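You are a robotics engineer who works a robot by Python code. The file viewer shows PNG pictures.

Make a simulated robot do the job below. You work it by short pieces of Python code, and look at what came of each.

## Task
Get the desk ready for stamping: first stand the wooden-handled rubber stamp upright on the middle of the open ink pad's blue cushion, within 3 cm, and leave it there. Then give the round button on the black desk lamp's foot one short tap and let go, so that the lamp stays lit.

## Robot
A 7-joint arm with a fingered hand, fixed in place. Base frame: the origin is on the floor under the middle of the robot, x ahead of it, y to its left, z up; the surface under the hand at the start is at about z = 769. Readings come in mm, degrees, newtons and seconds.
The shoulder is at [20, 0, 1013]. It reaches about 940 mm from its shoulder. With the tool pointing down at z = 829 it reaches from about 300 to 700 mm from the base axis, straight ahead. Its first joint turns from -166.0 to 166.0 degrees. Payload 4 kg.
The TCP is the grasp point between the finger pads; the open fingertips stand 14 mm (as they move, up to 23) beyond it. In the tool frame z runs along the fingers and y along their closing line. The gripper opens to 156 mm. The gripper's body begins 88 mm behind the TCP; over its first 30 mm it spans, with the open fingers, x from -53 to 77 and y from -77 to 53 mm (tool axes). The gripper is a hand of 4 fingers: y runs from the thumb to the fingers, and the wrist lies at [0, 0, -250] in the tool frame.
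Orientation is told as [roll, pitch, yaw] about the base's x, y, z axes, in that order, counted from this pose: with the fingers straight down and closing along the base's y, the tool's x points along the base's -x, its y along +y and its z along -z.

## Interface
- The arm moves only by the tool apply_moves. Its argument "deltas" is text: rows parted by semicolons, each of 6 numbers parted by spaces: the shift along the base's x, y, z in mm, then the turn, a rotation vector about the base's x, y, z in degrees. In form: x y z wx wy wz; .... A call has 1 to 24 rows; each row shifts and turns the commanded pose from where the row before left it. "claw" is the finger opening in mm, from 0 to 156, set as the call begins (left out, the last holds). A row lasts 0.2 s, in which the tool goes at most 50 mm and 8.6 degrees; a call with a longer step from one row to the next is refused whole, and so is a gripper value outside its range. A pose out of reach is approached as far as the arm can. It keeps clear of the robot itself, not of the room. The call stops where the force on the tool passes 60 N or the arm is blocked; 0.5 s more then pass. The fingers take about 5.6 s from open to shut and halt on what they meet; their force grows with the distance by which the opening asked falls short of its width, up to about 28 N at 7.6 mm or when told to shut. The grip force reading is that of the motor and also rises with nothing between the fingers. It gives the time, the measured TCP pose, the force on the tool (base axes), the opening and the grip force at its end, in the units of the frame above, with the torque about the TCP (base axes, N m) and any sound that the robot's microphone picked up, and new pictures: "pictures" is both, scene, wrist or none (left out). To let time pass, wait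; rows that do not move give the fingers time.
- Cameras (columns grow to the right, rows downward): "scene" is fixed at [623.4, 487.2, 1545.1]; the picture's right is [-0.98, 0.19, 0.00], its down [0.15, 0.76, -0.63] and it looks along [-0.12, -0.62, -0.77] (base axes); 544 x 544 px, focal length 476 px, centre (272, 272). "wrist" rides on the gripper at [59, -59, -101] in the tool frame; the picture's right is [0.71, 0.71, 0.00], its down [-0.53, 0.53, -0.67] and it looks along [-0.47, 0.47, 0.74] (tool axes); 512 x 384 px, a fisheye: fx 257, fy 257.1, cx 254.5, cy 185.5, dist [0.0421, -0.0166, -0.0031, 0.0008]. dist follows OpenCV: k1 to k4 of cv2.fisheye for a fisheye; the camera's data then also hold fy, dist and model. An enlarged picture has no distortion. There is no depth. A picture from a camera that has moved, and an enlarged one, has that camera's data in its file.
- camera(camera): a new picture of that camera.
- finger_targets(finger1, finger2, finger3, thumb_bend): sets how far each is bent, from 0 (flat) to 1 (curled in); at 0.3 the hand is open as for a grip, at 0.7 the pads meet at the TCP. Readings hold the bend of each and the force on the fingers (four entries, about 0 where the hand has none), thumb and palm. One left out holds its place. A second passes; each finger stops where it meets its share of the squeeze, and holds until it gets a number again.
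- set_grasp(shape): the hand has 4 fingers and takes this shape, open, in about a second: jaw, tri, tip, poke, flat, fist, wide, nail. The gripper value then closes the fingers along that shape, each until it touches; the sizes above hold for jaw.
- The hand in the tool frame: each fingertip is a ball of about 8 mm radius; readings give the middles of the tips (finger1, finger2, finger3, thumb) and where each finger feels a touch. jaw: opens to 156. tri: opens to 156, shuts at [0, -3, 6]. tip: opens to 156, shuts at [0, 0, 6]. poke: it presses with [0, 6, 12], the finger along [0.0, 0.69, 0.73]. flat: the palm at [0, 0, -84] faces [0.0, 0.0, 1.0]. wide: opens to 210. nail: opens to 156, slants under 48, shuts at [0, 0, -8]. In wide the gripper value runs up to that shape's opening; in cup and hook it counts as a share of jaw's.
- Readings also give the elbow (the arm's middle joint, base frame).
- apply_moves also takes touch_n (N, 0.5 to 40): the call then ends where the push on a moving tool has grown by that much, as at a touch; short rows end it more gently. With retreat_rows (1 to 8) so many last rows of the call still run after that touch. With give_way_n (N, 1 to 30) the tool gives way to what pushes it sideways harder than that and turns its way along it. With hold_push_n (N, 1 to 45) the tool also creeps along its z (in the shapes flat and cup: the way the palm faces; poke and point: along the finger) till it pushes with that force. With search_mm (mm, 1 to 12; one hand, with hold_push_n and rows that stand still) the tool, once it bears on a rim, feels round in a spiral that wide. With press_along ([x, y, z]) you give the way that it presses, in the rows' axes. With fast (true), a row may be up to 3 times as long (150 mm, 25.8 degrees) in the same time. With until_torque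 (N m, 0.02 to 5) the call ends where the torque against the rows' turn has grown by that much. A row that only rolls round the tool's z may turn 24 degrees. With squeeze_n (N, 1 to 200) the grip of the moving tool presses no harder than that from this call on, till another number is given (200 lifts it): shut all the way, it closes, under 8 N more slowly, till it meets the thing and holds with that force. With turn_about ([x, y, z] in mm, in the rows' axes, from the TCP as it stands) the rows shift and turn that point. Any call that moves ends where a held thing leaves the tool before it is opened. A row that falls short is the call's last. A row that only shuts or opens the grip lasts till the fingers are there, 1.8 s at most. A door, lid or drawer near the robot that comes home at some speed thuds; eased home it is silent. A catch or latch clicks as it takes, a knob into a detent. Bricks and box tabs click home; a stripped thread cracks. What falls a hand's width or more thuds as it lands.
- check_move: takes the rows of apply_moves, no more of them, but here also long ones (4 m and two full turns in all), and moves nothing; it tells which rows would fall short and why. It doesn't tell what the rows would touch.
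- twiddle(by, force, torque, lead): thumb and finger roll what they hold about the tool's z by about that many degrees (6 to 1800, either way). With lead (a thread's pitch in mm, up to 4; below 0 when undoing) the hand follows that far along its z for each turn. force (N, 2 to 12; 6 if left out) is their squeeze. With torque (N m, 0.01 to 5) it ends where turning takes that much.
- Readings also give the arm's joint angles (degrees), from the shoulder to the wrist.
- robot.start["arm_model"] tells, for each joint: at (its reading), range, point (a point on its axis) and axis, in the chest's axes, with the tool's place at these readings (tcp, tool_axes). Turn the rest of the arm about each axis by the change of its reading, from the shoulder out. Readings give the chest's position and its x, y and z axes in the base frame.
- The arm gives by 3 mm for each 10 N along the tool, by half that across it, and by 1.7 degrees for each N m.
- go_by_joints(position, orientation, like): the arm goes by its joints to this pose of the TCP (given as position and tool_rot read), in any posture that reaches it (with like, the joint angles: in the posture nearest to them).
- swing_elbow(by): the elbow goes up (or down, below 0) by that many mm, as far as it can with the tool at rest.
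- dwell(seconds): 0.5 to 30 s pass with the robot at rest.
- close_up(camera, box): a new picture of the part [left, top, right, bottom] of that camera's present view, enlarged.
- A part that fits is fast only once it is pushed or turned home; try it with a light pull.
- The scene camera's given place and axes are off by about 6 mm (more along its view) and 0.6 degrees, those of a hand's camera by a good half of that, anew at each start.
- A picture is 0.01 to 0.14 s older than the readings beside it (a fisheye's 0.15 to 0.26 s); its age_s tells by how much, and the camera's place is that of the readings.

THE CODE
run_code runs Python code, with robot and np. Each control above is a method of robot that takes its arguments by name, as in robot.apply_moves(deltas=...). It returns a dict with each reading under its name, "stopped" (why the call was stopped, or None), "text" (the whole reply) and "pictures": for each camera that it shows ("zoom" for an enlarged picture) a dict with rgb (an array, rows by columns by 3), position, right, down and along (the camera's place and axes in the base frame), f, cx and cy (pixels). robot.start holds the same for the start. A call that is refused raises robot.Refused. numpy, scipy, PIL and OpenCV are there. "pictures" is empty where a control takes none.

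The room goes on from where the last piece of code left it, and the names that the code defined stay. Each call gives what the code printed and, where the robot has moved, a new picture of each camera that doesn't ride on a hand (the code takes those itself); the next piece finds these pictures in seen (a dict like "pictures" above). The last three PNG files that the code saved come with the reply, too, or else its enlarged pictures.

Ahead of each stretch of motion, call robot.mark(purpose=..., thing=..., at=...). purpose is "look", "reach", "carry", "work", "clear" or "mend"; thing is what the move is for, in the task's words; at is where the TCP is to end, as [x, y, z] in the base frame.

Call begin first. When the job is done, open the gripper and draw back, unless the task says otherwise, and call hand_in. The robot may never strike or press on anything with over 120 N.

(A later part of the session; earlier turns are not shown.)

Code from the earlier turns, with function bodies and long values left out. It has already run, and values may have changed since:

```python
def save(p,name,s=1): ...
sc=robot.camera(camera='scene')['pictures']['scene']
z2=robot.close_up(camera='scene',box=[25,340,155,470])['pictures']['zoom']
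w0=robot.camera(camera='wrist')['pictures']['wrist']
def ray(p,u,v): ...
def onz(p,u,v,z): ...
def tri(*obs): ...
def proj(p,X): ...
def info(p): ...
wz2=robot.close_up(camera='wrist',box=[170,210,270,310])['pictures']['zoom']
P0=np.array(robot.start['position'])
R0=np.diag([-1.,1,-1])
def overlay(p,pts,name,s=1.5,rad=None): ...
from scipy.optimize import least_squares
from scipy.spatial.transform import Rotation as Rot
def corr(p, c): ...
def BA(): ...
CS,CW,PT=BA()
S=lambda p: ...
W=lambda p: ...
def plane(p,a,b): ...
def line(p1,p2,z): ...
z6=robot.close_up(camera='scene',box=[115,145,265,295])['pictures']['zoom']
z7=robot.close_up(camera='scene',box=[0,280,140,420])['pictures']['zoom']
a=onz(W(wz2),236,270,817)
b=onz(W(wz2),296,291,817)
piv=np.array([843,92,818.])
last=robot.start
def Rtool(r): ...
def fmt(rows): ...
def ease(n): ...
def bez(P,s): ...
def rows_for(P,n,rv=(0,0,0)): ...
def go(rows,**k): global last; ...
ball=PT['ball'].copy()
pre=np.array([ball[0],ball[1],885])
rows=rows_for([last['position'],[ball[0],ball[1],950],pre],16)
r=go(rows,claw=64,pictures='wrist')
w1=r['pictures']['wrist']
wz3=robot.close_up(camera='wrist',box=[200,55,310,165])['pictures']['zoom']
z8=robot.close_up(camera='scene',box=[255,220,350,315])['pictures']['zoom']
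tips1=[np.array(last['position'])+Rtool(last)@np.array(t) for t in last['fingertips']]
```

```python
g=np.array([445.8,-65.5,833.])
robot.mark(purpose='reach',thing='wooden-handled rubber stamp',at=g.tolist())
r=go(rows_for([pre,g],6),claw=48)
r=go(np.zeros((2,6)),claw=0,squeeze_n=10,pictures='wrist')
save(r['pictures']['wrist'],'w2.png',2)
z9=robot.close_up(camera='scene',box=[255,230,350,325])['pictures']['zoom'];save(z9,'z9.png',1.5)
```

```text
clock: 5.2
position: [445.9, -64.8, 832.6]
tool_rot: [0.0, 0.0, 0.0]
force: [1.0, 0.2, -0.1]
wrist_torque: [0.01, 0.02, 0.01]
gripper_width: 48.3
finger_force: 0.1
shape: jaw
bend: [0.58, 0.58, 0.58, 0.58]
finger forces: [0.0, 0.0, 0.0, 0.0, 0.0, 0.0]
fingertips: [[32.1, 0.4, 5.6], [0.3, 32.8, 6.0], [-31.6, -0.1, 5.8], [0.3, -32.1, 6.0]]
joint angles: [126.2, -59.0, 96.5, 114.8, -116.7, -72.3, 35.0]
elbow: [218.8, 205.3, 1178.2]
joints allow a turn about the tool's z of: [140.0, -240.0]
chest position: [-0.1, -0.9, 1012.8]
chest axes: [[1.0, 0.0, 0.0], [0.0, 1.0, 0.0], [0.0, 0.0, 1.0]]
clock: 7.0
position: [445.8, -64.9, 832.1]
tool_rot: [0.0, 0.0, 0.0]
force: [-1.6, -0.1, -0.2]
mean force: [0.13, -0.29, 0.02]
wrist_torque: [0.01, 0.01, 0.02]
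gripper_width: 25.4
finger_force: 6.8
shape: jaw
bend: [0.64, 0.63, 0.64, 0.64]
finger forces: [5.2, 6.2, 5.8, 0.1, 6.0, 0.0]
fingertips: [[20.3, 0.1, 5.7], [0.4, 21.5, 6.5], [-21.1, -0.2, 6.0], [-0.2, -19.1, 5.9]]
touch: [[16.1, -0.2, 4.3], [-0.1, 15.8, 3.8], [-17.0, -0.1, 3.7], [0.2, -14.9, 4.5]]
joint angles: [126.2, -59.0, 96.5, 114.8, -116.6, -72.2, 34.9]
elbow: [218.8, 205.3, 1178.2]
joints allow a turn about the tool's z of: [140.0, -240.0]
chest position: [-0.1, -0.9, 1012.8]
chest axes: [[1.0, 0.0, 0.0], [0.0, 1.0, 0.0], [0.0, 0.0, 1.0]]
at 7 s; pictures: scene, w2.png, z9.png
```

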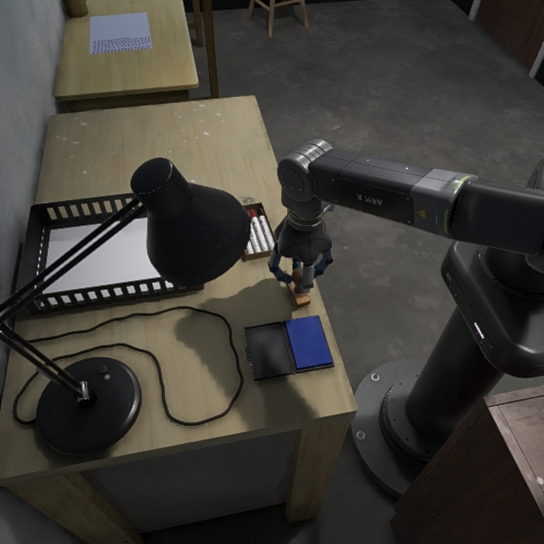

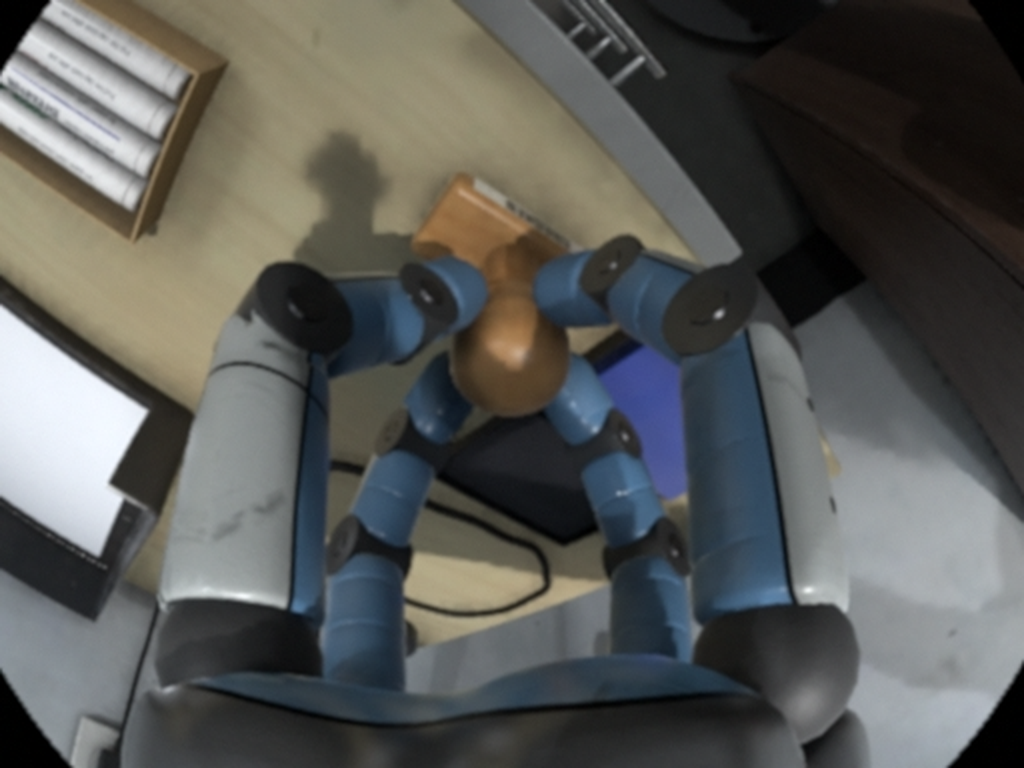

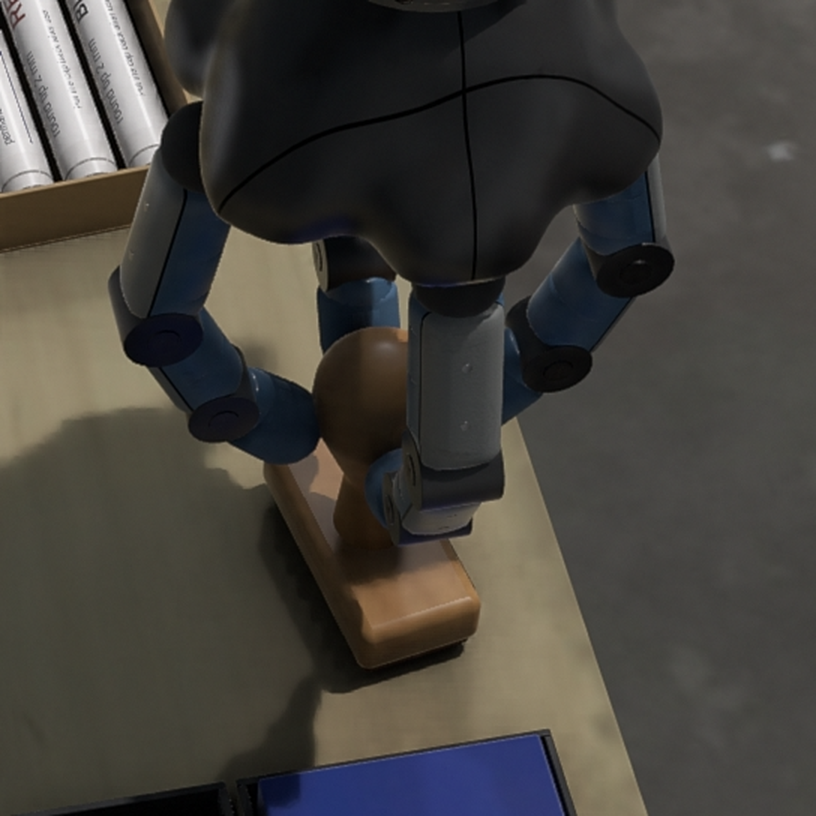

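```python
pl=np.array([454.0,49.5,845.])
robot.mark(purpose='carry',thing='wooden-handled rubber stamp',at=pl.tolist())
ab=pl+[0,0,10]
rows=rows_for([g,g+[0,0,60],pl+[0,0,50],ab],12)
print((g+np.cumsum(rows[:,:3],0)).round())
r=go(rows,pictures='wrist')
save(r['pictures']['wrist'],'w3.png',2)
z10=robot.close_up(camera='scene',box=[260,280,355,375])['pictures']['zoom'];save(z10,'z10.png',1.5)
```

```text
[[446. -65. 836.]
 [446. -64. 845.]
 [446. -58. 857.]
 [447. -46. 868.]
 [448. -29. 877.]
 [450.  -8. 882.]
 [451.  13. 881.]
 [453.  30. 877.]
 [453.  42. 871.]
 [454.  48. 863.]
 [454.  49. 857.]
 [454.  50. 855.]]
clock: 9.9
position: [452.7, 49.6, 855.7]
tool_rot: [0.0, 0.0, 0.0]
force: [0.7, -0.5, -1.0]
wrist_torque: [-0.01, -0.01, 0.0]
gripper_width: 25.8
finger_force: 9.2
shape: jaw
bend: [0.64, 0.63, 0.64, 0.64]
finger forces: [7.2, 8.2, 7.7, 0.0, 8.5, 0.0]
fingertips: [[20.0, 0.4, 4.5], [0.4, 21.5, 6.5], [-21.1, -0.2, 6.0], [-0.2, -19.1, 5.9]]
touch: [[15.0, 0.6, 3.5], [0.1, 16.9, 4.1], [-15.7, 0.4, 4.7], [-0.1, -13.8, 3.4]]
joint angles: [110.9, -60.3, 93.0, 112.6, -116.9, -76.5, 50.5]
elbow: [156.1, 252.2, 1171.6]
joints allow a turn about the tool's z of: [120.0, -250.0]
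chest position: [-0.1, -0.9, 1012.8]
chest axes: [[1.0, 0.0, 0.0], [0.0, 1.0, 0.0], [0.0, 0.0, 1.0]]
at 10 s; pictures: scene, w3.png, z10.png
```

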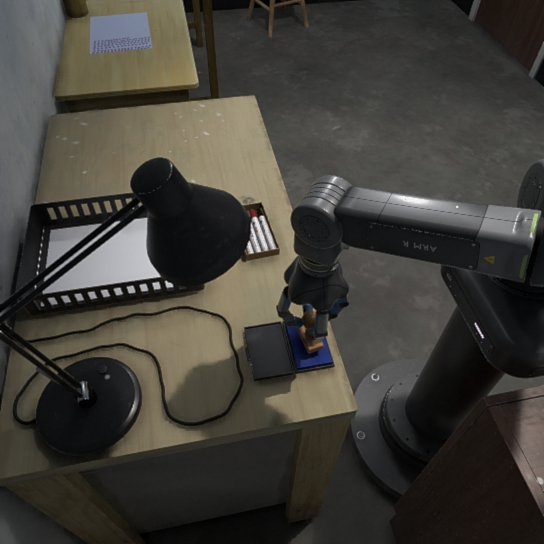

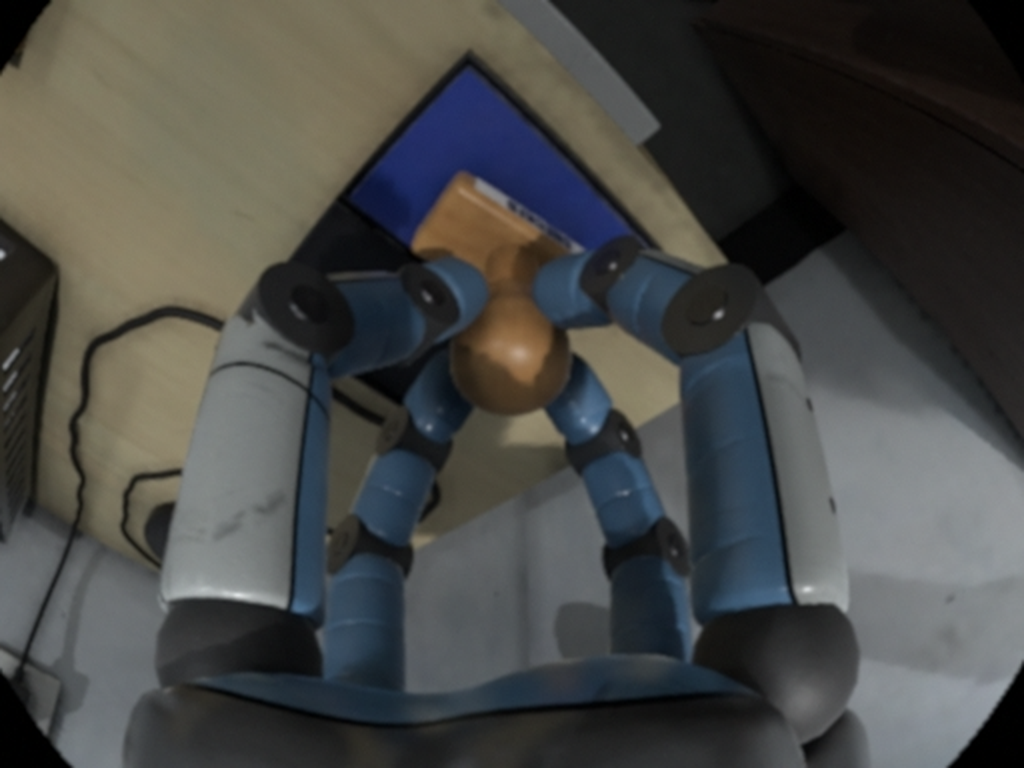

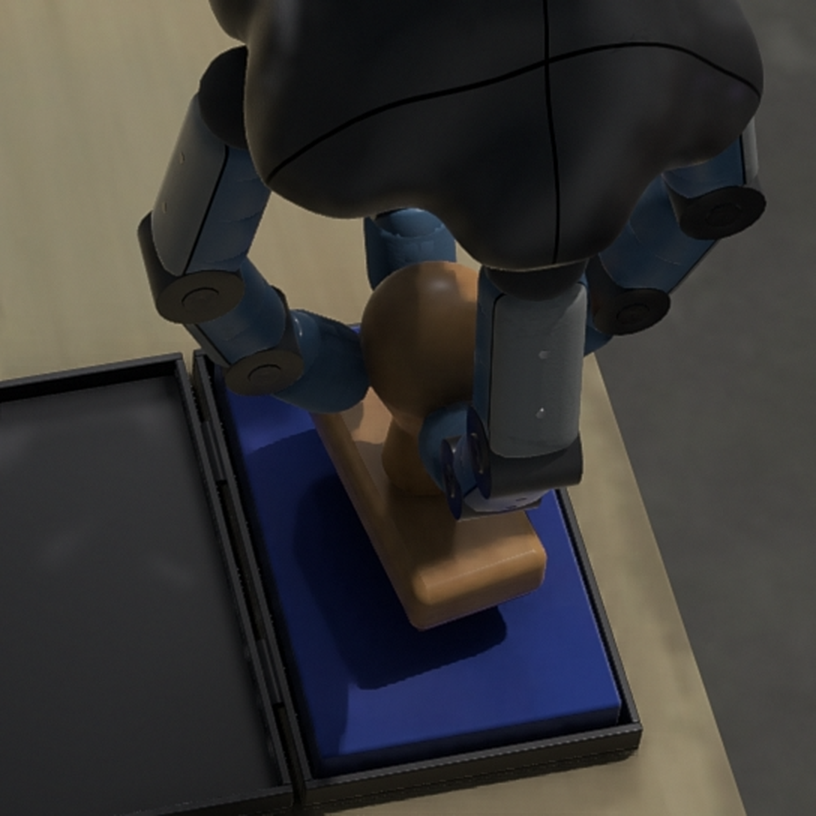

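```python
robot.mark(purpose='carry',thing='wooden-handled rubber stamp',at=pl.tolist())
rows=[[0,0,-d,0,0,0] for d in [3,2.5,2,1.5,1.5,1.5,1.5,1.5]]
r=go(rows,touch_n=2.5,pictures='wrist')
z10=robot.close_up(camera='scene',box=[260,280,355,375])['pictures']['zoom'];save(z10,'z10.png',1.5)
```

```text
clock: 11.9
position: [452.7, 49.9, 844.8]
tool_rot: [0.0, -0.1, 0.0]
force: [-0.8, 0.5, 0.4]
wrist_torque: [-0.01, -0.03, 0.03]
gripper_width: 26.0
finger_force: 9.7
shape: jaw
bend: [0.64, 0.63, 0.64, 0.64]
finger forces: [7.8, 8.9, 8.9, 0.1, 9.0, 0.1]
fingertips: [[20.0, 0.4, 4.5], [0.4, 21.5, 6.5], [-20.3, -0.3, 5.6], [0.6, -19.2, 6.1]]
touch: [[14.2, -0.5, 3.0], [0.0, 16.9, 3.9], [-15.2, -0.4, 4.3], [0.2, -12.9, 3.6]]
joint angles: [111.2, -60.8, 94.1, 113.0, -115.9, -75.6, 50.1]
elbow: [157.0, 251.2, 1169.0]
joints allow a turn about the tool's z of: [120.0, -250.0]
chest position: [-0.1, -0.9, 1012.8]
chest axes: [[1.0, 0.0, 0.0], [0.0, 1.0, 0.0], [0.0, 0.0, 1.0]]
stopped in row 8: the force on the tool changed by as much as was asked; the commanded pose now lies on the row's line, as far along as the tool got
at 12 s; pictures: scene, z10.png
```

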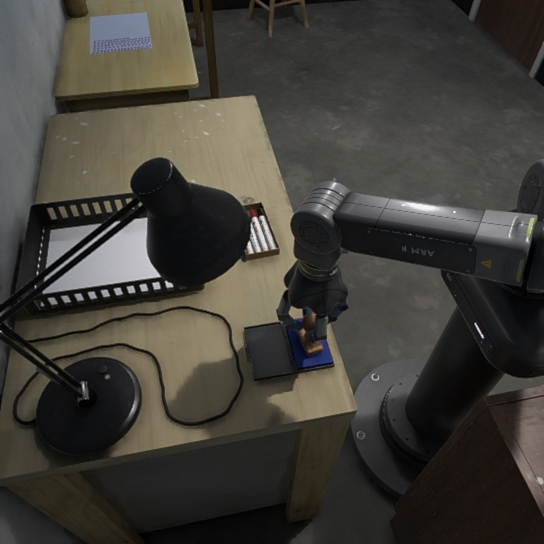

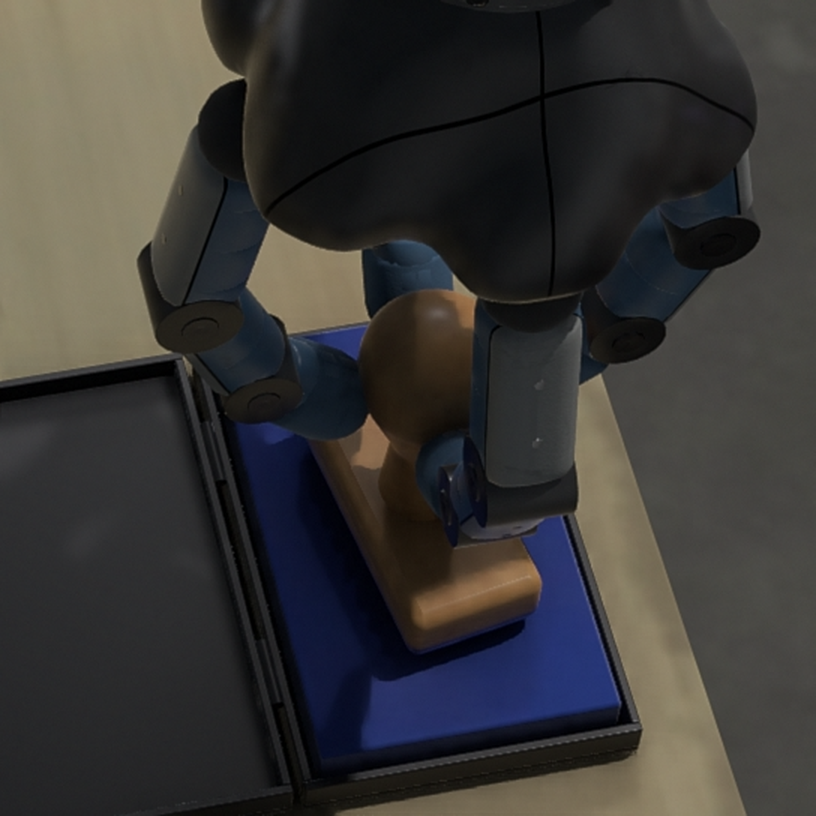

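```python
cur=np.array([453.5,49.7,845.])
up=cur+[0,0,65]
robot.mark(purpose='clear',thing='wooden-handled rubber stamp',at=up.tolist())
r=go(np.zeros((1,6)),claw=58)
if r['gripper_width']>48:
    r=go(rows_for([cur,up],6),pictures='wrist')
    w4=r['pictures']['wrist']
    wz4=robot.close_up(camera='wrist',box=[170,20,350,200])['pictures']['zoom'];save(wz4,'wz4.png',2)
    robot.mark(purpose='reach',thing="round button on the black desk lamp's foot",at=[815,42,805])
    last=robot.set_grasp(shape='poke');print(last['text'])
    w5=robot.camera(camera='wrist')['pictures']['wrist'];save(w5,'w5.png',2)
    z11=robot.close_up(camera='scene',box=[245,240,385,380])['pictures']['zoom'];save(z11,'z11.png',2)
```

```text
clock: 13.2
position: [452.7, 49.9, 844.7]
tool_rot: [0.0, 0.0, 0.0]
force: [0.4, -0.1, 0.2]
mean force: [0.0, 0.01, 0.18]
wrist_torque: [0.01, 0.01, 0.0]
gripper_width: 57.8
finger_force: 0.1
shape: jaw
bend: [0.56, 0.55, 0.55, 0.55]
finger forces: [0.0, 0.1, 0.1, 0.0, 0.1, 0.1]
fingertips: [[36.1, 0.2, 6.7], [0.0, 37.7, 6.2], [-37.3, -0.6, 6.2], [0.6, -36.7, 6.7]]
joint angles: [111.2, -60.9, 94.1, 113.0, -115.9, -75.6, 50.1]
elbow: [157.0, 251.2, 1169.0]
joints allow a turn about the tool's z of: [120.0, -250.0]
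chest position: [-0.1, -0.9, 1012.8]
chest axes: [[1.0, 0.0, 0.0], [0.0, 1.0, 0.0], [0.0, 0.0, 1.0]]
clock: 14.9
position: [455.2, 52.2, 908.7]
tool_rot: [0.0, -0.1, 0.0]
force: [-0.7, -0.4, -0.1]
wrist_torque: [0.0, 0.01, 0.01]
gripper_width: 58.5
finger_force: 0.1
shape: jaw
bend: [0.56, 0.55, 0.55, 0.55]
finger forces: [0.0, 0.1, 0.1, 0.0, 0.0, 0.1]
fingertips: [[36.1, 0.2, 6.7], [0.0, 37.7, 6.2], [-37.3, -0.6, 6.2], [0.6, -36.7, 6.7]]
joint angles: [109.3, -57.4, 87.1, 109.2, -121.9, -82.0, 52.8]
elbow: [145.3, 244.8, 1191.0]
joints allow a turn about the tool's z of: [120.0, -250.0]
chest position: [-0.1, -0.9, 1012.8]
chest axes: [[1.0, 0.0, 0.0], [0.0, 1.0, 0.0], [0.0, 0.0, 1.0]]
clock: 16.5
position: [453.9, 50.4, 910.5]
tool_rot: [0.0, 0.0, 0.0]
force: [-0.6, -0.8, -0.1]
wrist_torque: [0.02, 0.0, -0.02]
gripper_width: 0.1
finger_force: 0.0
shape: poke
bend: [0.77, 0.75, 0.76, 0.9]
finger forces: [0.0, 0.0, 0.1, 0.1, 0.1, 0.0]
fingertips: [[19.9, 0.0, -29.0], [0.2, 23.1, -29.1], [-21.2, -0.4, -29.0], [-0.2, 3.4, 3.7]]
joint angles: [109.3, -57.3, 87.0, 109.4, -121.9, -82.0, 52.7]
elbow: [145.2, 247.8, 1194.0]
chest position: [-0.1, -0.9, 1012.8]
chest axes: [[1.0, 0.0, 0.0], [0.0, 1.0, 0.0], [0.0, 0.0, 1.0]]
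at 17 s; pictures: scene, wz4.png, w5.png, z11.png
```

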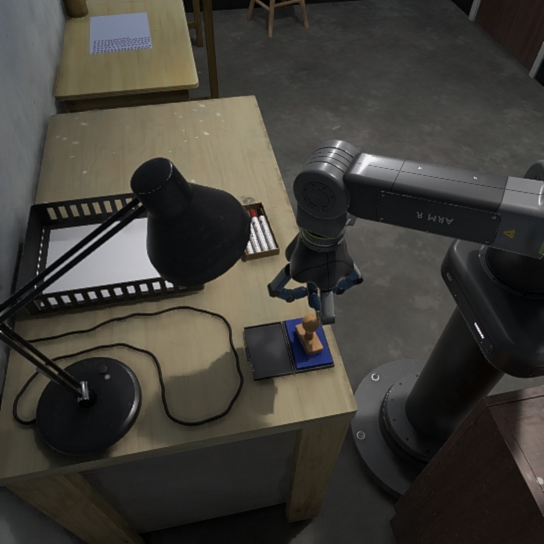

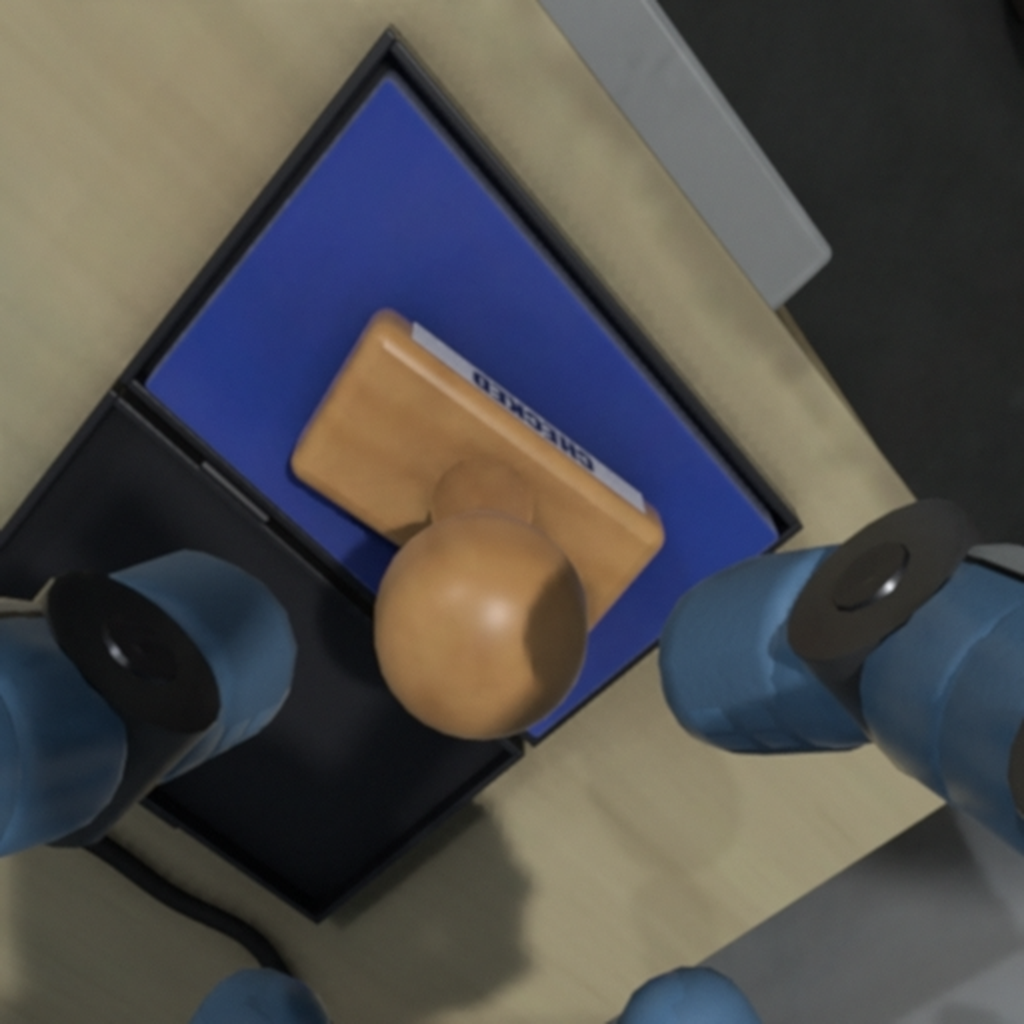

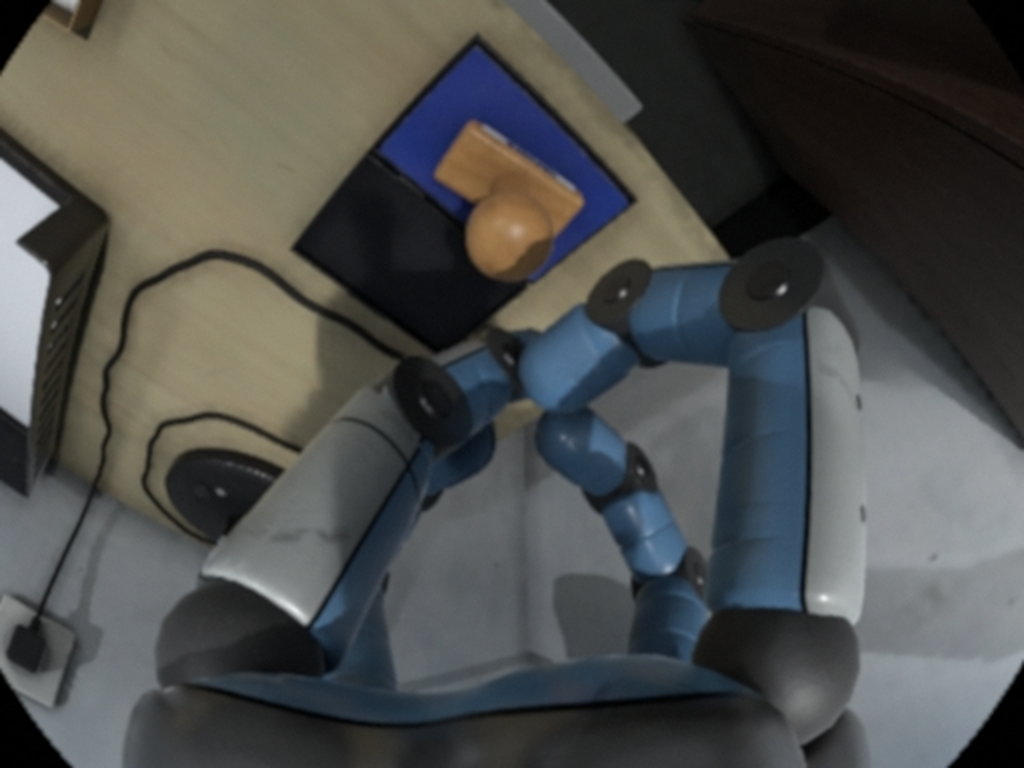

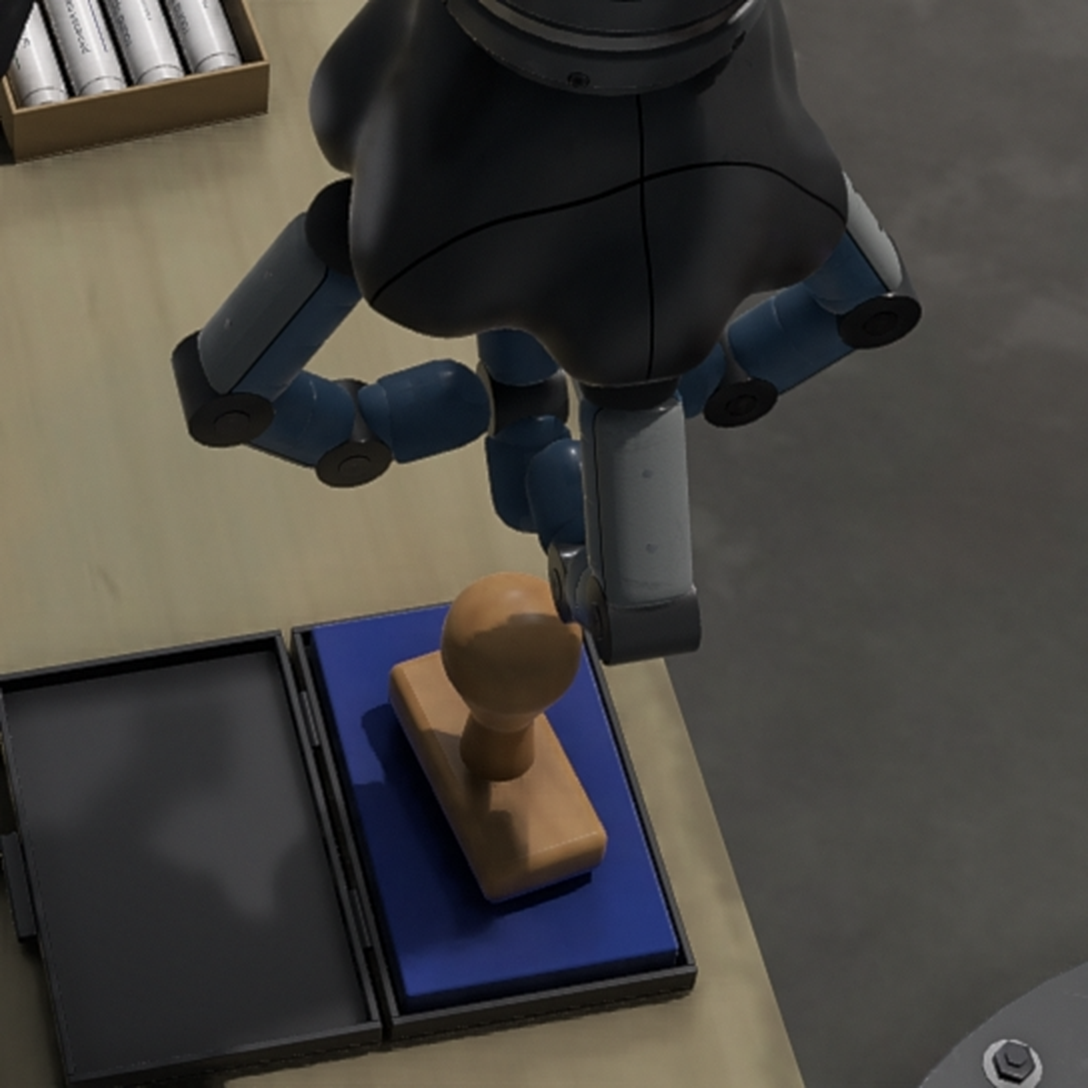

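```python
P=np.array([453.7,50,910.])
def ony(p,u,v,y):
    o,d=ray(p,u,v);return o+d*(y-o[1])/d[1]
for nm,uv in [('f3 pip',(230,419)),('f3 dip',(353,464)),('f1 pip',(882,320)),('f1 dip',(741,402))]:
    print(nm,(R0.T@(ony(S(z11),uv[0]/2,uv[1]/2,P[1]+11)-P)).round(1))
print('stamp ball',tri((S(z11),510/2,642/2),(W(wz4),481/2,632/2)))
for uv in [(390,75),(146,385),(778,533),(535,742)]: print(onz(W(wz4),uv[0]/2,uv[1]/2,781).round(1))
# foot outline (top edge)
E=np.array([onz(S(z2),u,v,783) for u,v in [(300,70),(200,98),(110,168),(48,280),(60,370),(400,88)]])
f=least_squares(lambda c:np.hypot(E[:,0]-c[0],E[:,1]-c[1])-c[2],[843,92,85]);print('foot',f.x,f.fun)
# shade: rim and cap circles
rimuv=np.array([(830,350),(900,405),(950,475),(983,540),(986,620),(975,695),(940,775),(860,878),(790,930),(710,977),(640,1005),(560,1023),(470,1018),(400,997),(330,957),(265,865),(235,790)])/2
capuv=np.array([(111,280),(130,205),(190,135),(270,97),(340,90),(395,115),(415,165),(395,230),(340,295),(280,333),(200,354),(135,338)])/2
def circ(p,uv,c,n,r):
    out=[]
    for u,v in uv:
        o,d=ray(p,u,v);X=o+d*((c-o)@n)/(d@n);out.append(np.linalg.norm(X-c)-r)
    return np.array(out)
SH={}
for ang in [4,6,8,10,12,14]:
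    e=np.array([np.cos(np.radians(ang)),np.sin(np.radians(ang)),0]);nn=np.array([-e[1],e[0],0])
    def mod(x):
        c=piv+e*x[0]+[0,0,x[1]];n=e*np.sin(x[2])+[0,0,np.cos(x[2])];return c,n
    def res(x):
        c,n=mod(x);return np.r_[circ(S(z6),rimuv,c,n,x[3]),circ(S(z6),capuv,c+n*x[4],n,x[5])]
    s=least_squares(res,[-220,285,.35,70,115,22]);c,n=mod(s.x);SH[ang]=(c,n,s.x[3],s.x[4])
    # rods of the upper arm: put each in its own plane, 9 mm off the middle; they should coincide in side view
    def rod(uvs,off):
        Q=[]
        for p,u,v in uvs:
            o,d=ray(S(p),u/2,v/2);X=o+d*((piv+off*nn-o)@nn)/(d@nn);Q.append([(X-piv)@e,X[2]])
        return np.polyfit(*np.array(Q).T,1)
    r1=rod([(z6,165,395),(z6,0,526),(z7,0,222)],-9);r2=rod([(z6,212,452),(z6,0,617),(z7,0,318)],9)
    print(ang,round(s.cost,2),c.round(),n.round(2),s.x[3:].round(1),'lowest',round(c[2]-s.x[3]*np.sin(s.x[2])),'rod gap',[round(np.polyval(r1,k)-np.polyval(r2,k),1) for k in(-160,40)])
```

```text
f3 pip [-68.4  11.  -48.6]
f3 dip [-42.9  11.  -27. ]
f1 pip [ 64.9  11.  -47.8]
f1 dip [ 38.1  11.  -27.3]
stamp ball (array([454.9,  52.1, 846.7]), [0.1, 0.1])
[4.227e+02 1.000e-01 7.810e+02]
[ 4.873e+02 -2.000e-01  7.810e+02]
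[423.2 102.2 781. ]
[488.9 103.5 781. ]
foot [842.67554771  93.1451047   83.78673411] [ 0.03312871 -0.15673357 -0.63008513  1.32376107 -0.72614396  0.15607289]
4 31.31 [ 621.   76. 1118.] [0.35 0.02 0.94] [ 68.3 111.5  25. ] lowest 1094 rod gap [np.float64(0.7), np.float64(2.1)]
6 26.29 [ 621.   69. 1110.] [0.34 0.04 0.94] [ 69.4 114.2  25.2] lowest 1086 rod gap [np.float64(0.5), np.float64(1.7)]
8 22.03 [ 621.   61. 1102.] [0.34 0.05 0.94] [ 70.5 117.   25.3] lowest 1078 rod gap [np.float64(0.3), np.float64(1.2)]
10 18.48 [ 621.   53. 1095.] [0.34 0.06 0.94] [ 71.6 119.8  25.5] lowest 1070 rod gap [np.float64(0.1), np.float64(0.8)]
12 15.6 [ 621.   45. 1087.] [0.33 0.07 0.94] [ 72.7 122.8  25.7] lowest 1062 rod gap [np.float64(-0.1), np.float64(0.3)]
14 13.35 [ 621.   37. 1079.] [0.33 0.08 0.94] [ 73.9 125.8  25.9] lowest 1054 rod gap [np.float64(-0.2), np.float64(-0.1)]
at 17 s; pictures: none, as the robot has not moved
```

```python
wz5=robot.close_up(camera='wrist',box=[75,215,135,275])['pictures']['zoom']
def bright(p,g=.55):
    q=dict(p);q['rgb']=(255*(np.asarray(p['rgb'])/255.)**g).astype('uint8');return q
overlay(bright(W(wz5)),[PT['button']],'wz5.png',2)
z12=robot.close_up(camera='scene',box=[80,348,130,398])['pictures']['zoom'];overlay(bright(S(z12)),[PT['button']],'z12.png',2)
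from scipy.spatial import cKDTree
def shade_pts():
    out=[]
    for ang in (6,8,10,12):
        c,n,r,h=SH[ang];a=np.cross(n,[0,1,0]);a/=np.linalg.norm(a);b=np.cross(n,a)
        for s,rr in [(0,r),(20,r*.88),(45,r*.65),(70,26),(h,26)]:
            for t in np.linspace(0,2*np.pi,60): out.append(c+n*s+rr*(a*np.cos(t)+b*np.sin(t)))
    return np.array(out)
shade=cKDTree(shade_pts())
rods=cKDTree(np.r_[np.linspace([843,92,785],piv,10),np.linspace(piv,[883,98,1039],60),np.linspace([883,98,1039],[670,64,1165],60)])
corduv=np.array([(105,722),(130,712),(170,703),(200,693),(230,688),(260,695),(295,708),(313,725),(322,760),(327,810),(340,835)])/2
cp=np.array([onz(S(sc),u,v,772) for u,v in corduv]);cord=cKDTree(np.concatenate([np.linspace(a,b,12) for a,b in zip(cp[:-1],cp[1:])]))
def hand_pts():
    out=[]
    for d in ([1,0,0],[0,1,0],[-1,0,0]):
        d=np.array(d,float);l=np.cross([0,0,1],d)
        for r,z,rr in[(68,-48,11.5),(41,-27,10),(21,-29,8)]:
            for s in(-10,10):
                for t in np.linspace(0,2*np.pi,16,endpoint=False): out.append(d*(r+rr*np.cos(t))+[0,0,z+rr*np.sin(t)]+l*s*(1 if r>30 else .5))
    return np.array(out)
HP=hand_pts();TIP=np.array([-0.2,3.4,3.7])
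def Rpose(az,tilt,yaw):
    a=np.radians(az);ax=np.array([-np.sin(a),np.cos(a),0])
    return Rot.from_rotvec(ax*np.radians(tilt)).as_matrix()@Rot.from_euler('z',yaw,degrees=True).as_matrix()@R0
def clear(Pp,R):
    H=Pp+HP@R.T;w=Pp+R@[0,0,-250]
    rad=np.hypot(H[:,0]-843,H[:,1]-93)-84
    foot=np.where(rad>0,np.hypot(rad,np.maximum(H[:,2]-787,0)),H[:,2]-787).min()
    sh=min(shade.query(w)[0]-55,shade.query(Pp+R@[0,0,-180])[0]-42,shade.query(Pp+R@[0,0,-110])[0]-53,shade.query(Pp+R@[59,-59,-115])[0]-30)
    return dict(reach=round(np.linalg.norm(w-[20,0,1013])),shade=round(sh),foot=round(foot),table=round(H[:,2].min()-769),cord=round(cord.query(H)[0].min()-3),rods=round(rods.query(H)[0].min()-16))
B=PT['button']
for az in (210,218,226):
  for tilt in (40,44,48):
    for dy in (-10,0,10):
        yaw=az-135+dy;R=Rpose(az,tilt,yaw);Pp=B+[0,0,6]-R@TIP
        print(az,tilt,yaw,clear(Pp,R),'hover shade',clear(Pp+[0,0,20],R)['shade'])
```

```text
210 40 65 {'reach': 663, 'shade': 33, 'foot': 6, 'table': 19, 'cord': 15, 'rods': 13} hover shade 15
210 40 75 {'reach': 663, 'shade': 32, 'foot': 5, 'table': 22, 'cord': 17, 'rods': 15} hover shade 14
210 40 85 {'reach': 663, 'shade': 32, 'foot': 6, 'table': 19, 'cord': 14, 'rods': 17} hover shade 14
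210 44 65 {'reach': 653, 'shade': 45, 'foot': 4, 'table': 14, 'cord': 12, 'rods': 18} hover shade 27
210 44 75 {'reach': 653, 'shade': 45, 'foot': 2, 'table': 19, 'cord': 14, 'rods': 18} hover shade 27
210 44 85 {'reach': 653, 'shade': 44, 'foot': 4, 'table': 15, 'cord': 9, 'rods': 20} hover shade 26
210 48 65 {'reach': 643, 'shade': 60, 'foot': 1, 'table': 9, 'cord': 9, 'rods': 22} hover shade 41
210 48 75 {'reach': 643, 'shade': 59, 'foot': 0, 'table': 14, 'cord': 10, 'rods': 22} hover shade 41
210 48 85 {'reach': 643, 'shade': 59, 'foot': 2, 'table': 9, 'cord': 4, 'rods': 23} hover shade 40
218 40 73 {'reach': 678, 'shade': 44, 'foot': 7, 'table': 19, 'cord': 15, 'rods': 17} hover shade 28
218 40 83 {'reach': 678, 'shade': 43, 'foot': 7, 'table': 22, 'cord': 17, 'rods': 18} hover shade 28
218 40 93 {'reach': 677, 'shade': 43, 'foot': 8, 'table': 19, 'cord': 14, 'rods': 21} hover shade 27
218 44 73 {'reach': 668, 'shade': 56, 'foot': 5, 'table': 14, 'cord': 12, 'rods': 20} hover shade 40
218 44 83 {'reach': 668, 'shade': 55, 'foot': 5, 'table': 19, 'cord': 13, 'rods': 21} hover shade 39
218 44 93 {'reach': 668, 'shade': 55, 'foot': 6, 'table': 15, 'cord': 9, 'rods': 24} hover shade 39
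218 48 73 {'reach': 660, 'shade': 69, 'foot': 2, 'table': 9, 'cord': 9, 'rods': 24} hover shade 53
218 48 83 {'reach': 660, 'shade': 69, 'foot': 3, 'table': 14, 'cord': 9, 'rods': 25} hover shade 52
218 48 93 {'reach': 660, 'shade': 68, 'foot': 4, 'table': 9, 'cord': 3, 'rods': 27} hover shade 52
226 40 81 {'reach': 694, 'shade': 58, 'foot': 9, 'table': 19, 'cord': 15, 'rods': 19} hover shade 45
226 40 91 {'reach': 694, 'shade': 57, 'foot': 9, 'table': 22, 'cord': 17, 'rods': 21} hover shade 44
226 40 101 {'reach': 694, 'shade': 57, 'foot': 10, 'table': 19, 'cord': 14, 'rods': 26} hover shade 44
226 44 81 {'reach': 687, 'shade': 70, 'foot': 7, 'table': 14, 'cord': 12, 'rods': 22} hover shade 55
226 44 91 {'reach': 687, 'shade': 69, 'foot': 7, 'table': 19, 'cord': 13, 'rods': 24} hover shade 55
226 44 101 {'reach': 687, 'shade': 68, 'foot': 8, 'table': 15, 'cord': 9, 'rods': 28} hover shade 54
226 48 81 {'reach': 680, 'shade': 83, 'foot': 5, 'table': 9, 'cord': 9, 'rods': 26} hover shade 68
226 48 91 {'reach': 680, 'shade': 82, 'foot': 5, 'table': 14, 'cord': 8, 'rods': 28} hover shade 67
226 48 101 {'reach': 680, 'shade': 81, 'foot': 6, 'table': 9, 'cord': 4, 'rods': 31} hover shade 67
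at 17 s; pictures: wz5.png, z12.png
```

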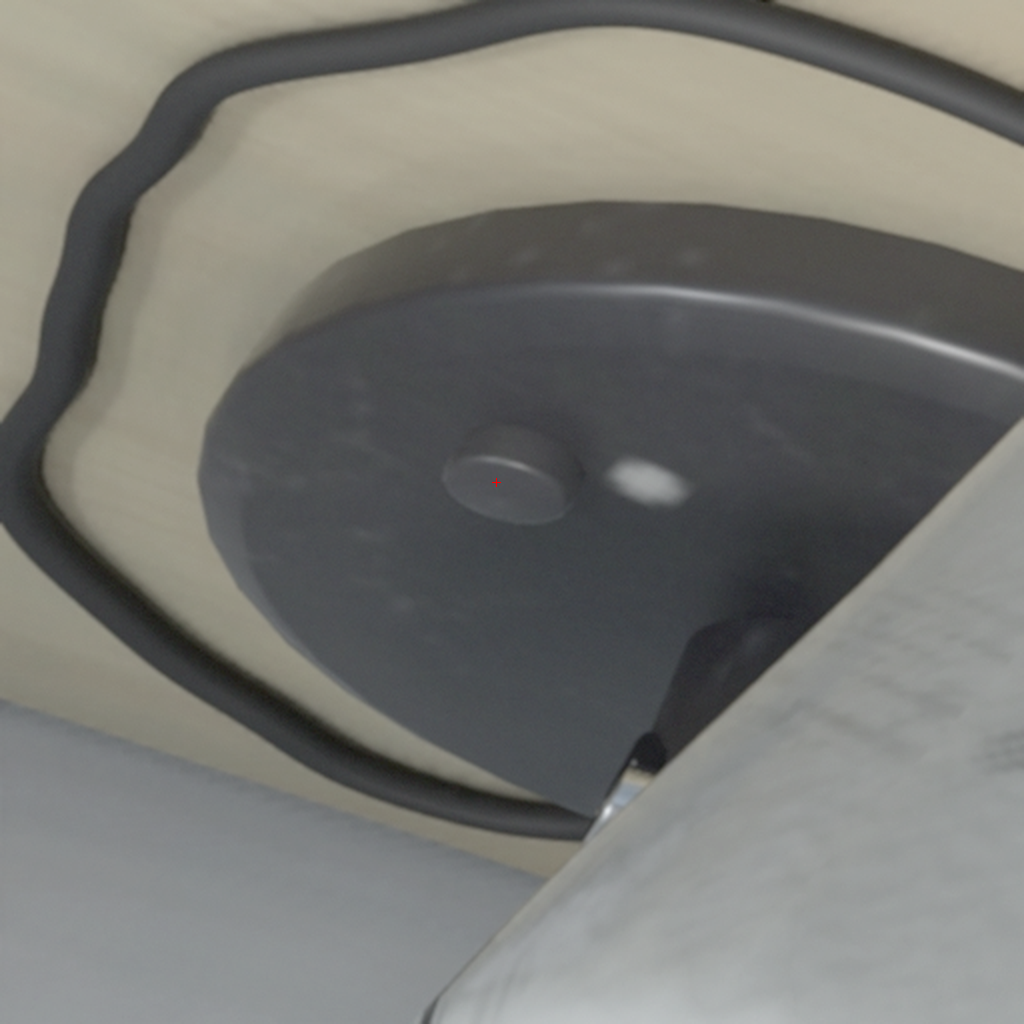

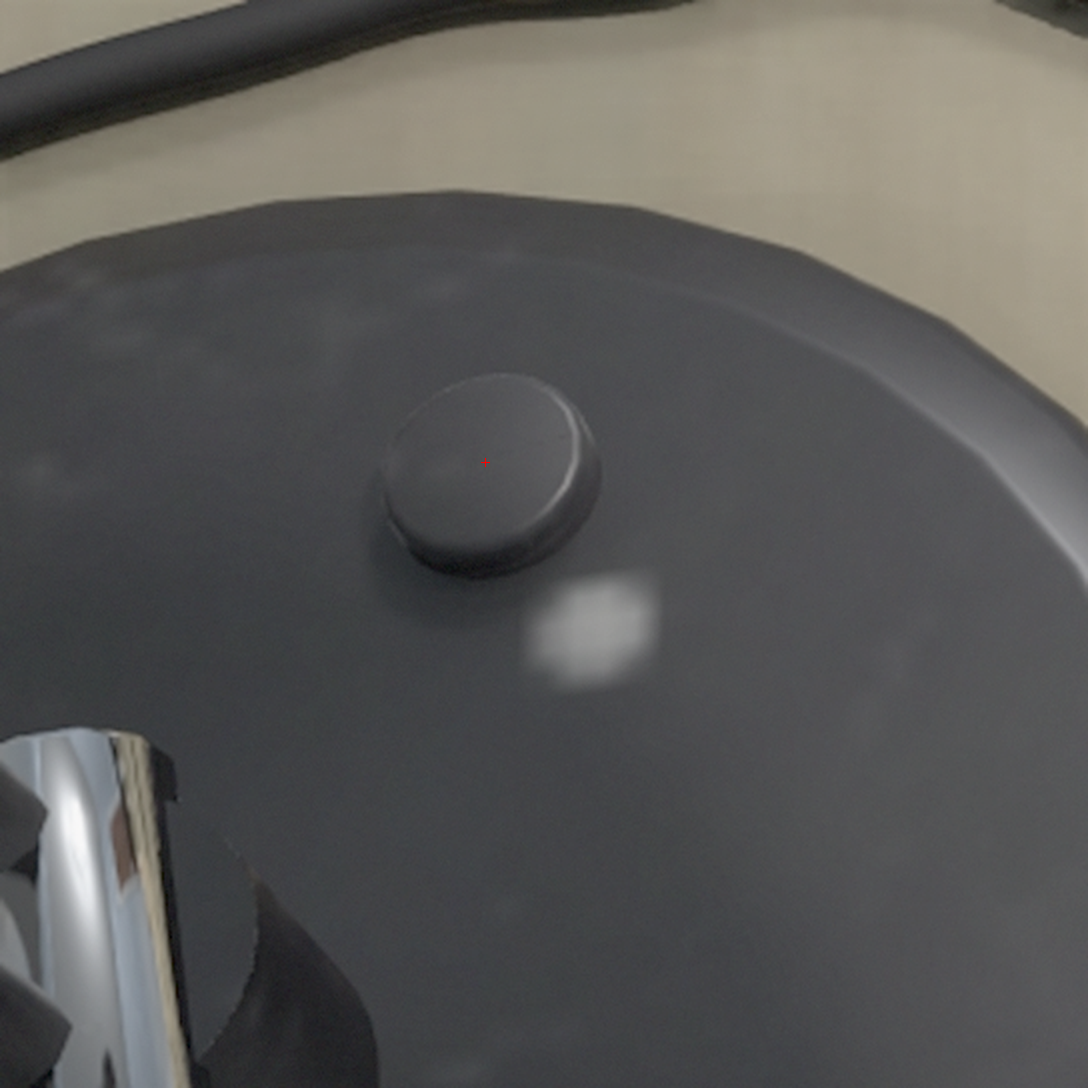

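```python
B,e=tri((S(z12),483/2,461/2),(W(wz5),508/2,490/2),(W(wz2),205,178));print(B,e)
Rf=Rpose(217,42,83)
rv=Rot.from_matrix(Rf@R0.T).as_rotvec(degrees=True);print(rv,np.linalg.norm(rv))
Pc=up.copy()
Ptouch=B+[0,0,8]-Rf@TIP
Pway=Ptouch+[-22,-14,32]
wr=lambda Pp,R:Pp+R@np.array([0,0,-250.])
n=24;s=ease(n)
WP=[wr(Pc,R0),[440,-20,1110],[450,-80,1010],wr(Pway,Rf)]
k=np.clip(np.linspace(0,1,n+1)/0.85,0,1)
v=np.minimum(1,np.minimum(k[1:]+k[:-1],2-k[1:]-k[:-1])/2/0.3);sr=np.r_[0,np.cumsum(v)]/v.sum()
Rs=[Rot.from_rotvec(rv*a,degrees=True).as_matrix()@R0 for a in sr]
Ps=np.array([bez(WP,a)+R@[0,0,250.] for a,R in zip(s,Rs)])
for Pp,R in zip(Ps,Rs):
    H=Pp+np.r_[HP,[[0,0,12]]]@R.T
    print(Pp.round(),wr(Pp,R).round(),clear(Pp,R),'stamp',round(np.linalg.norm(H-[455,52,846],axis=1).min()-16))
rowsA=np.c_[np.diff(Ps,axis=0),np.outer(np.diff(sr),rv)]
print(np.linalg.norm(rowsA[:,:3],axis=1).max(),np.linalg.norm(rowsA[:,3:],axis=1).max())
print(robot.check_move(deltas=fmt(rowsA))['text'])
chk=np.r_[rowsA.reshape(12,2,6).sum(1),[np.r_[Ptouch+[0,0,12]-Pway,0,0,0]],[[0,0,-18,0,0,0]],[[5,0,0,0,0,0]]]
print(robot.check_move(deltas=fmt(chk))['text'])
def wcam(Pp,R):
    q=dict(w0);q['position']=Pp+R@(R0.T@(w0['position']-P0))
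    for a in('right','down','along'):q[a]=R@R0.T@w0[a]
    return W(q)
print(proj(wcam(Pway,Rf),B)*2,proj(wcam(Ptouch+[0,0,14],Rf),B)*2,proj(wcam(Ptouch+[0,0,30],Rf),B)*2)
```

```text
[820.2  42.9 792. ] [0.6, 1.2, 0.8]
[ -3.58969875 -45.61144729  78.97722197] 91.27262267865973
[454.  50. 910.] [ 454.   50. 1160.] {'reach': 460, 'shade': 51, 'foot': 283, 'table': 158, 'cord': 261, 'rods': 227} stamp 36
[454.  49. 909.] [ 453.   49. 1159.] {'reach': 460, 'shade': 52, 'foot': 282, 'table': 157, 'cord': 260, 'rods': 227} stamp 35
[457.  45. 907.] [ 453.   46. 1157.] {'reach': 458, 'shade': 52, 'foot': 280, 'table': 154, 'cord': 258, 'rods': 227} stamp 34
[462.  40. 904.] [ 452.   41. 1153.] {'reach': 456, 'shade': 52, 'foot': 276, 'table': 150, 'cord': 255, 'rods': 227} stamp 32
[469.  34. 899.] [ 451.   34. 1148.] {'reach': 453, 'shade': 53, 'foot': 271, 'table': 144, 'cord': 250, 'rods': 227} stamp 31
[478.  27. 893.] [ 450.   27. 1142.] {'reach': 450, 'shade': 53, 'foot': 265, 'table': 136, 'cord': 243, 'rods': 227} stamp 34
[490.  21. 887.] [ 450.   18. 1134.] {'reach': 447, 'shade': 53, 'foot': 257, 'table': 128, 'cord': 235, 'rods': 225} stamp 40
[504.  14. 880.] [ 450.    8. 1124.] {'reach': 444, 'shade': 53, 'foot': 248, 'table': 119, 'cord': 227, 'rods': 224} stamp 35
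[517.   9. 873.] [ 451.   -2. 1114.] {'reach': 443, 'shade': 53, 'foot': 238, 'table': 109, 'cord': 216, 'rods': 224} stamp 32
[532.   5. 866.] [ 454.  -12. 1103.] {'reach': 443, 'shade': 54, 'foot': 229, 'table': 99, 'cord': 203, 'rods': 224} stamp 32
[548.   2. 859.] [ 458.  -22. 1091.] {'reach': 445, 'shade': 55, 'foot': 217, 'table': 90, 'cord': 191, 'rods': 223} stamp 27
[564.   0. 852.] [ 465.  -32. 1079.] {'reach': 451, 'shade': 55, 'foot': 203, 'table': 81, 'cord': 177, 'rods': 223} stamp 28
[582.   0. 846.] [ 474.  -41. 1068.] {'reach': 459, 'shade': 55, 'foot': 189, 'table': 73, 'cord': 164, 'rods': 221} stamp 35
[602.   2. 842.] [ 485.  -49. 1057.] {'reach': 470, 'shade': 54, 'foot': 173, 'table': 66, 'cord': 150, 'rods': 219} stamp 48
[623.   6. 839.] [ 500.  -56. 1047.] {'reach': 484, 'shade': 52, 'foot': 158, 'table': 61, 'cord': 136, 'rods': 205} stamp 65
[645.  11. 837.] [ 517.  -62. 1039.] {'reach': 501, 'shade': 49, 'foot': 142, 'table': 58, 'cord': 123, 'rods': 187} stamp 84
[667.  15. 836.] [ 536.  -66. 1032.] {'reach': 521, 'shade': 45, 'foot': 127, 'table': 56, 'cord': 111, 'rods': 168} stamp 105
[689.  19. 835.] [ 557.  -70. 1027.] {'reach': 542, 'shade': 41, 'foot': 112, 'table': 54, 'cord': 92, 'rods': 148} stamp 126
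[712.  22. 835.] [ 579.  -72. 1024.] {'reach': 564, 'shade': 36, 'foot': 100, 'table': 54, 'cord': 77, 'rods': 128} stamp 148
[734.  25. 835.] [ 601.  -74. 1022.] {'reach': 585, 'shade': 31, 'foot': 87, 'table': 53, 'cord': 64, 'rods': 108} stamp 170
[754.  26. 835.] [ 621.  -74. 1021.] {'reach': 606, 'shade': 28, 'foot': 75, 'table': 53, 'cord': 54, 'rods': 90} stamp 190
[772.  26. 835.] [ 639.  -75. 1021.] {'reach': 623, 'shade': 26, 'foot': 63, 'table': 53, 'cord': 49, 'rods': 73} stamp 208
[787.  26. 836.] [ 653.  -74. 1021.] {'reach': 637, 'shade': 25, 'foot': 54, 'table': 54, 'cord': 48, 'rods': 61} stamp 222
[796.  26. 836.] [ 662.  -74. 1022.] {'reach': 647, 'shade': 25, 'foot': 49, 'table': 54, 'cord': 48, 'rods': 53} stamp 231
[799.  26. 836.] [ 666.  -74. 1022.] {'reach': 650, 'shade': 25, 'foot': 48, 'table': 54, 'cord': 49, 'rods': 50} stamp 234
22.938570818657777 6.379493499239356
every row is in reach
fingertips at the last pose, as now bent (base frame): [[784.0, -3.0, 848.0], [764.0, 20.0, 846.0], [783.0, 34.0, 867.0], [800.0, 29.0, 831.0]]
would fall short: row 15 (row 15: joint 1, 2 at its end (1 is at the shoulder); short by 6.0 mm and 0.0 degrees; another posture of the arm reaches the last pose)
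fingertips at the last pose, as now bent (base frame): [[811.0, 11.0, 810.0], [791.0, 34.0, 808.0], [810.0, 48.0, 829.0], [827.0, 43.0, 794.0]]
[537.12935345 256.37445357] [566.5205787  315.08078685] [597.29311289 293.54469604]
at 17 s; pictures: scene
```

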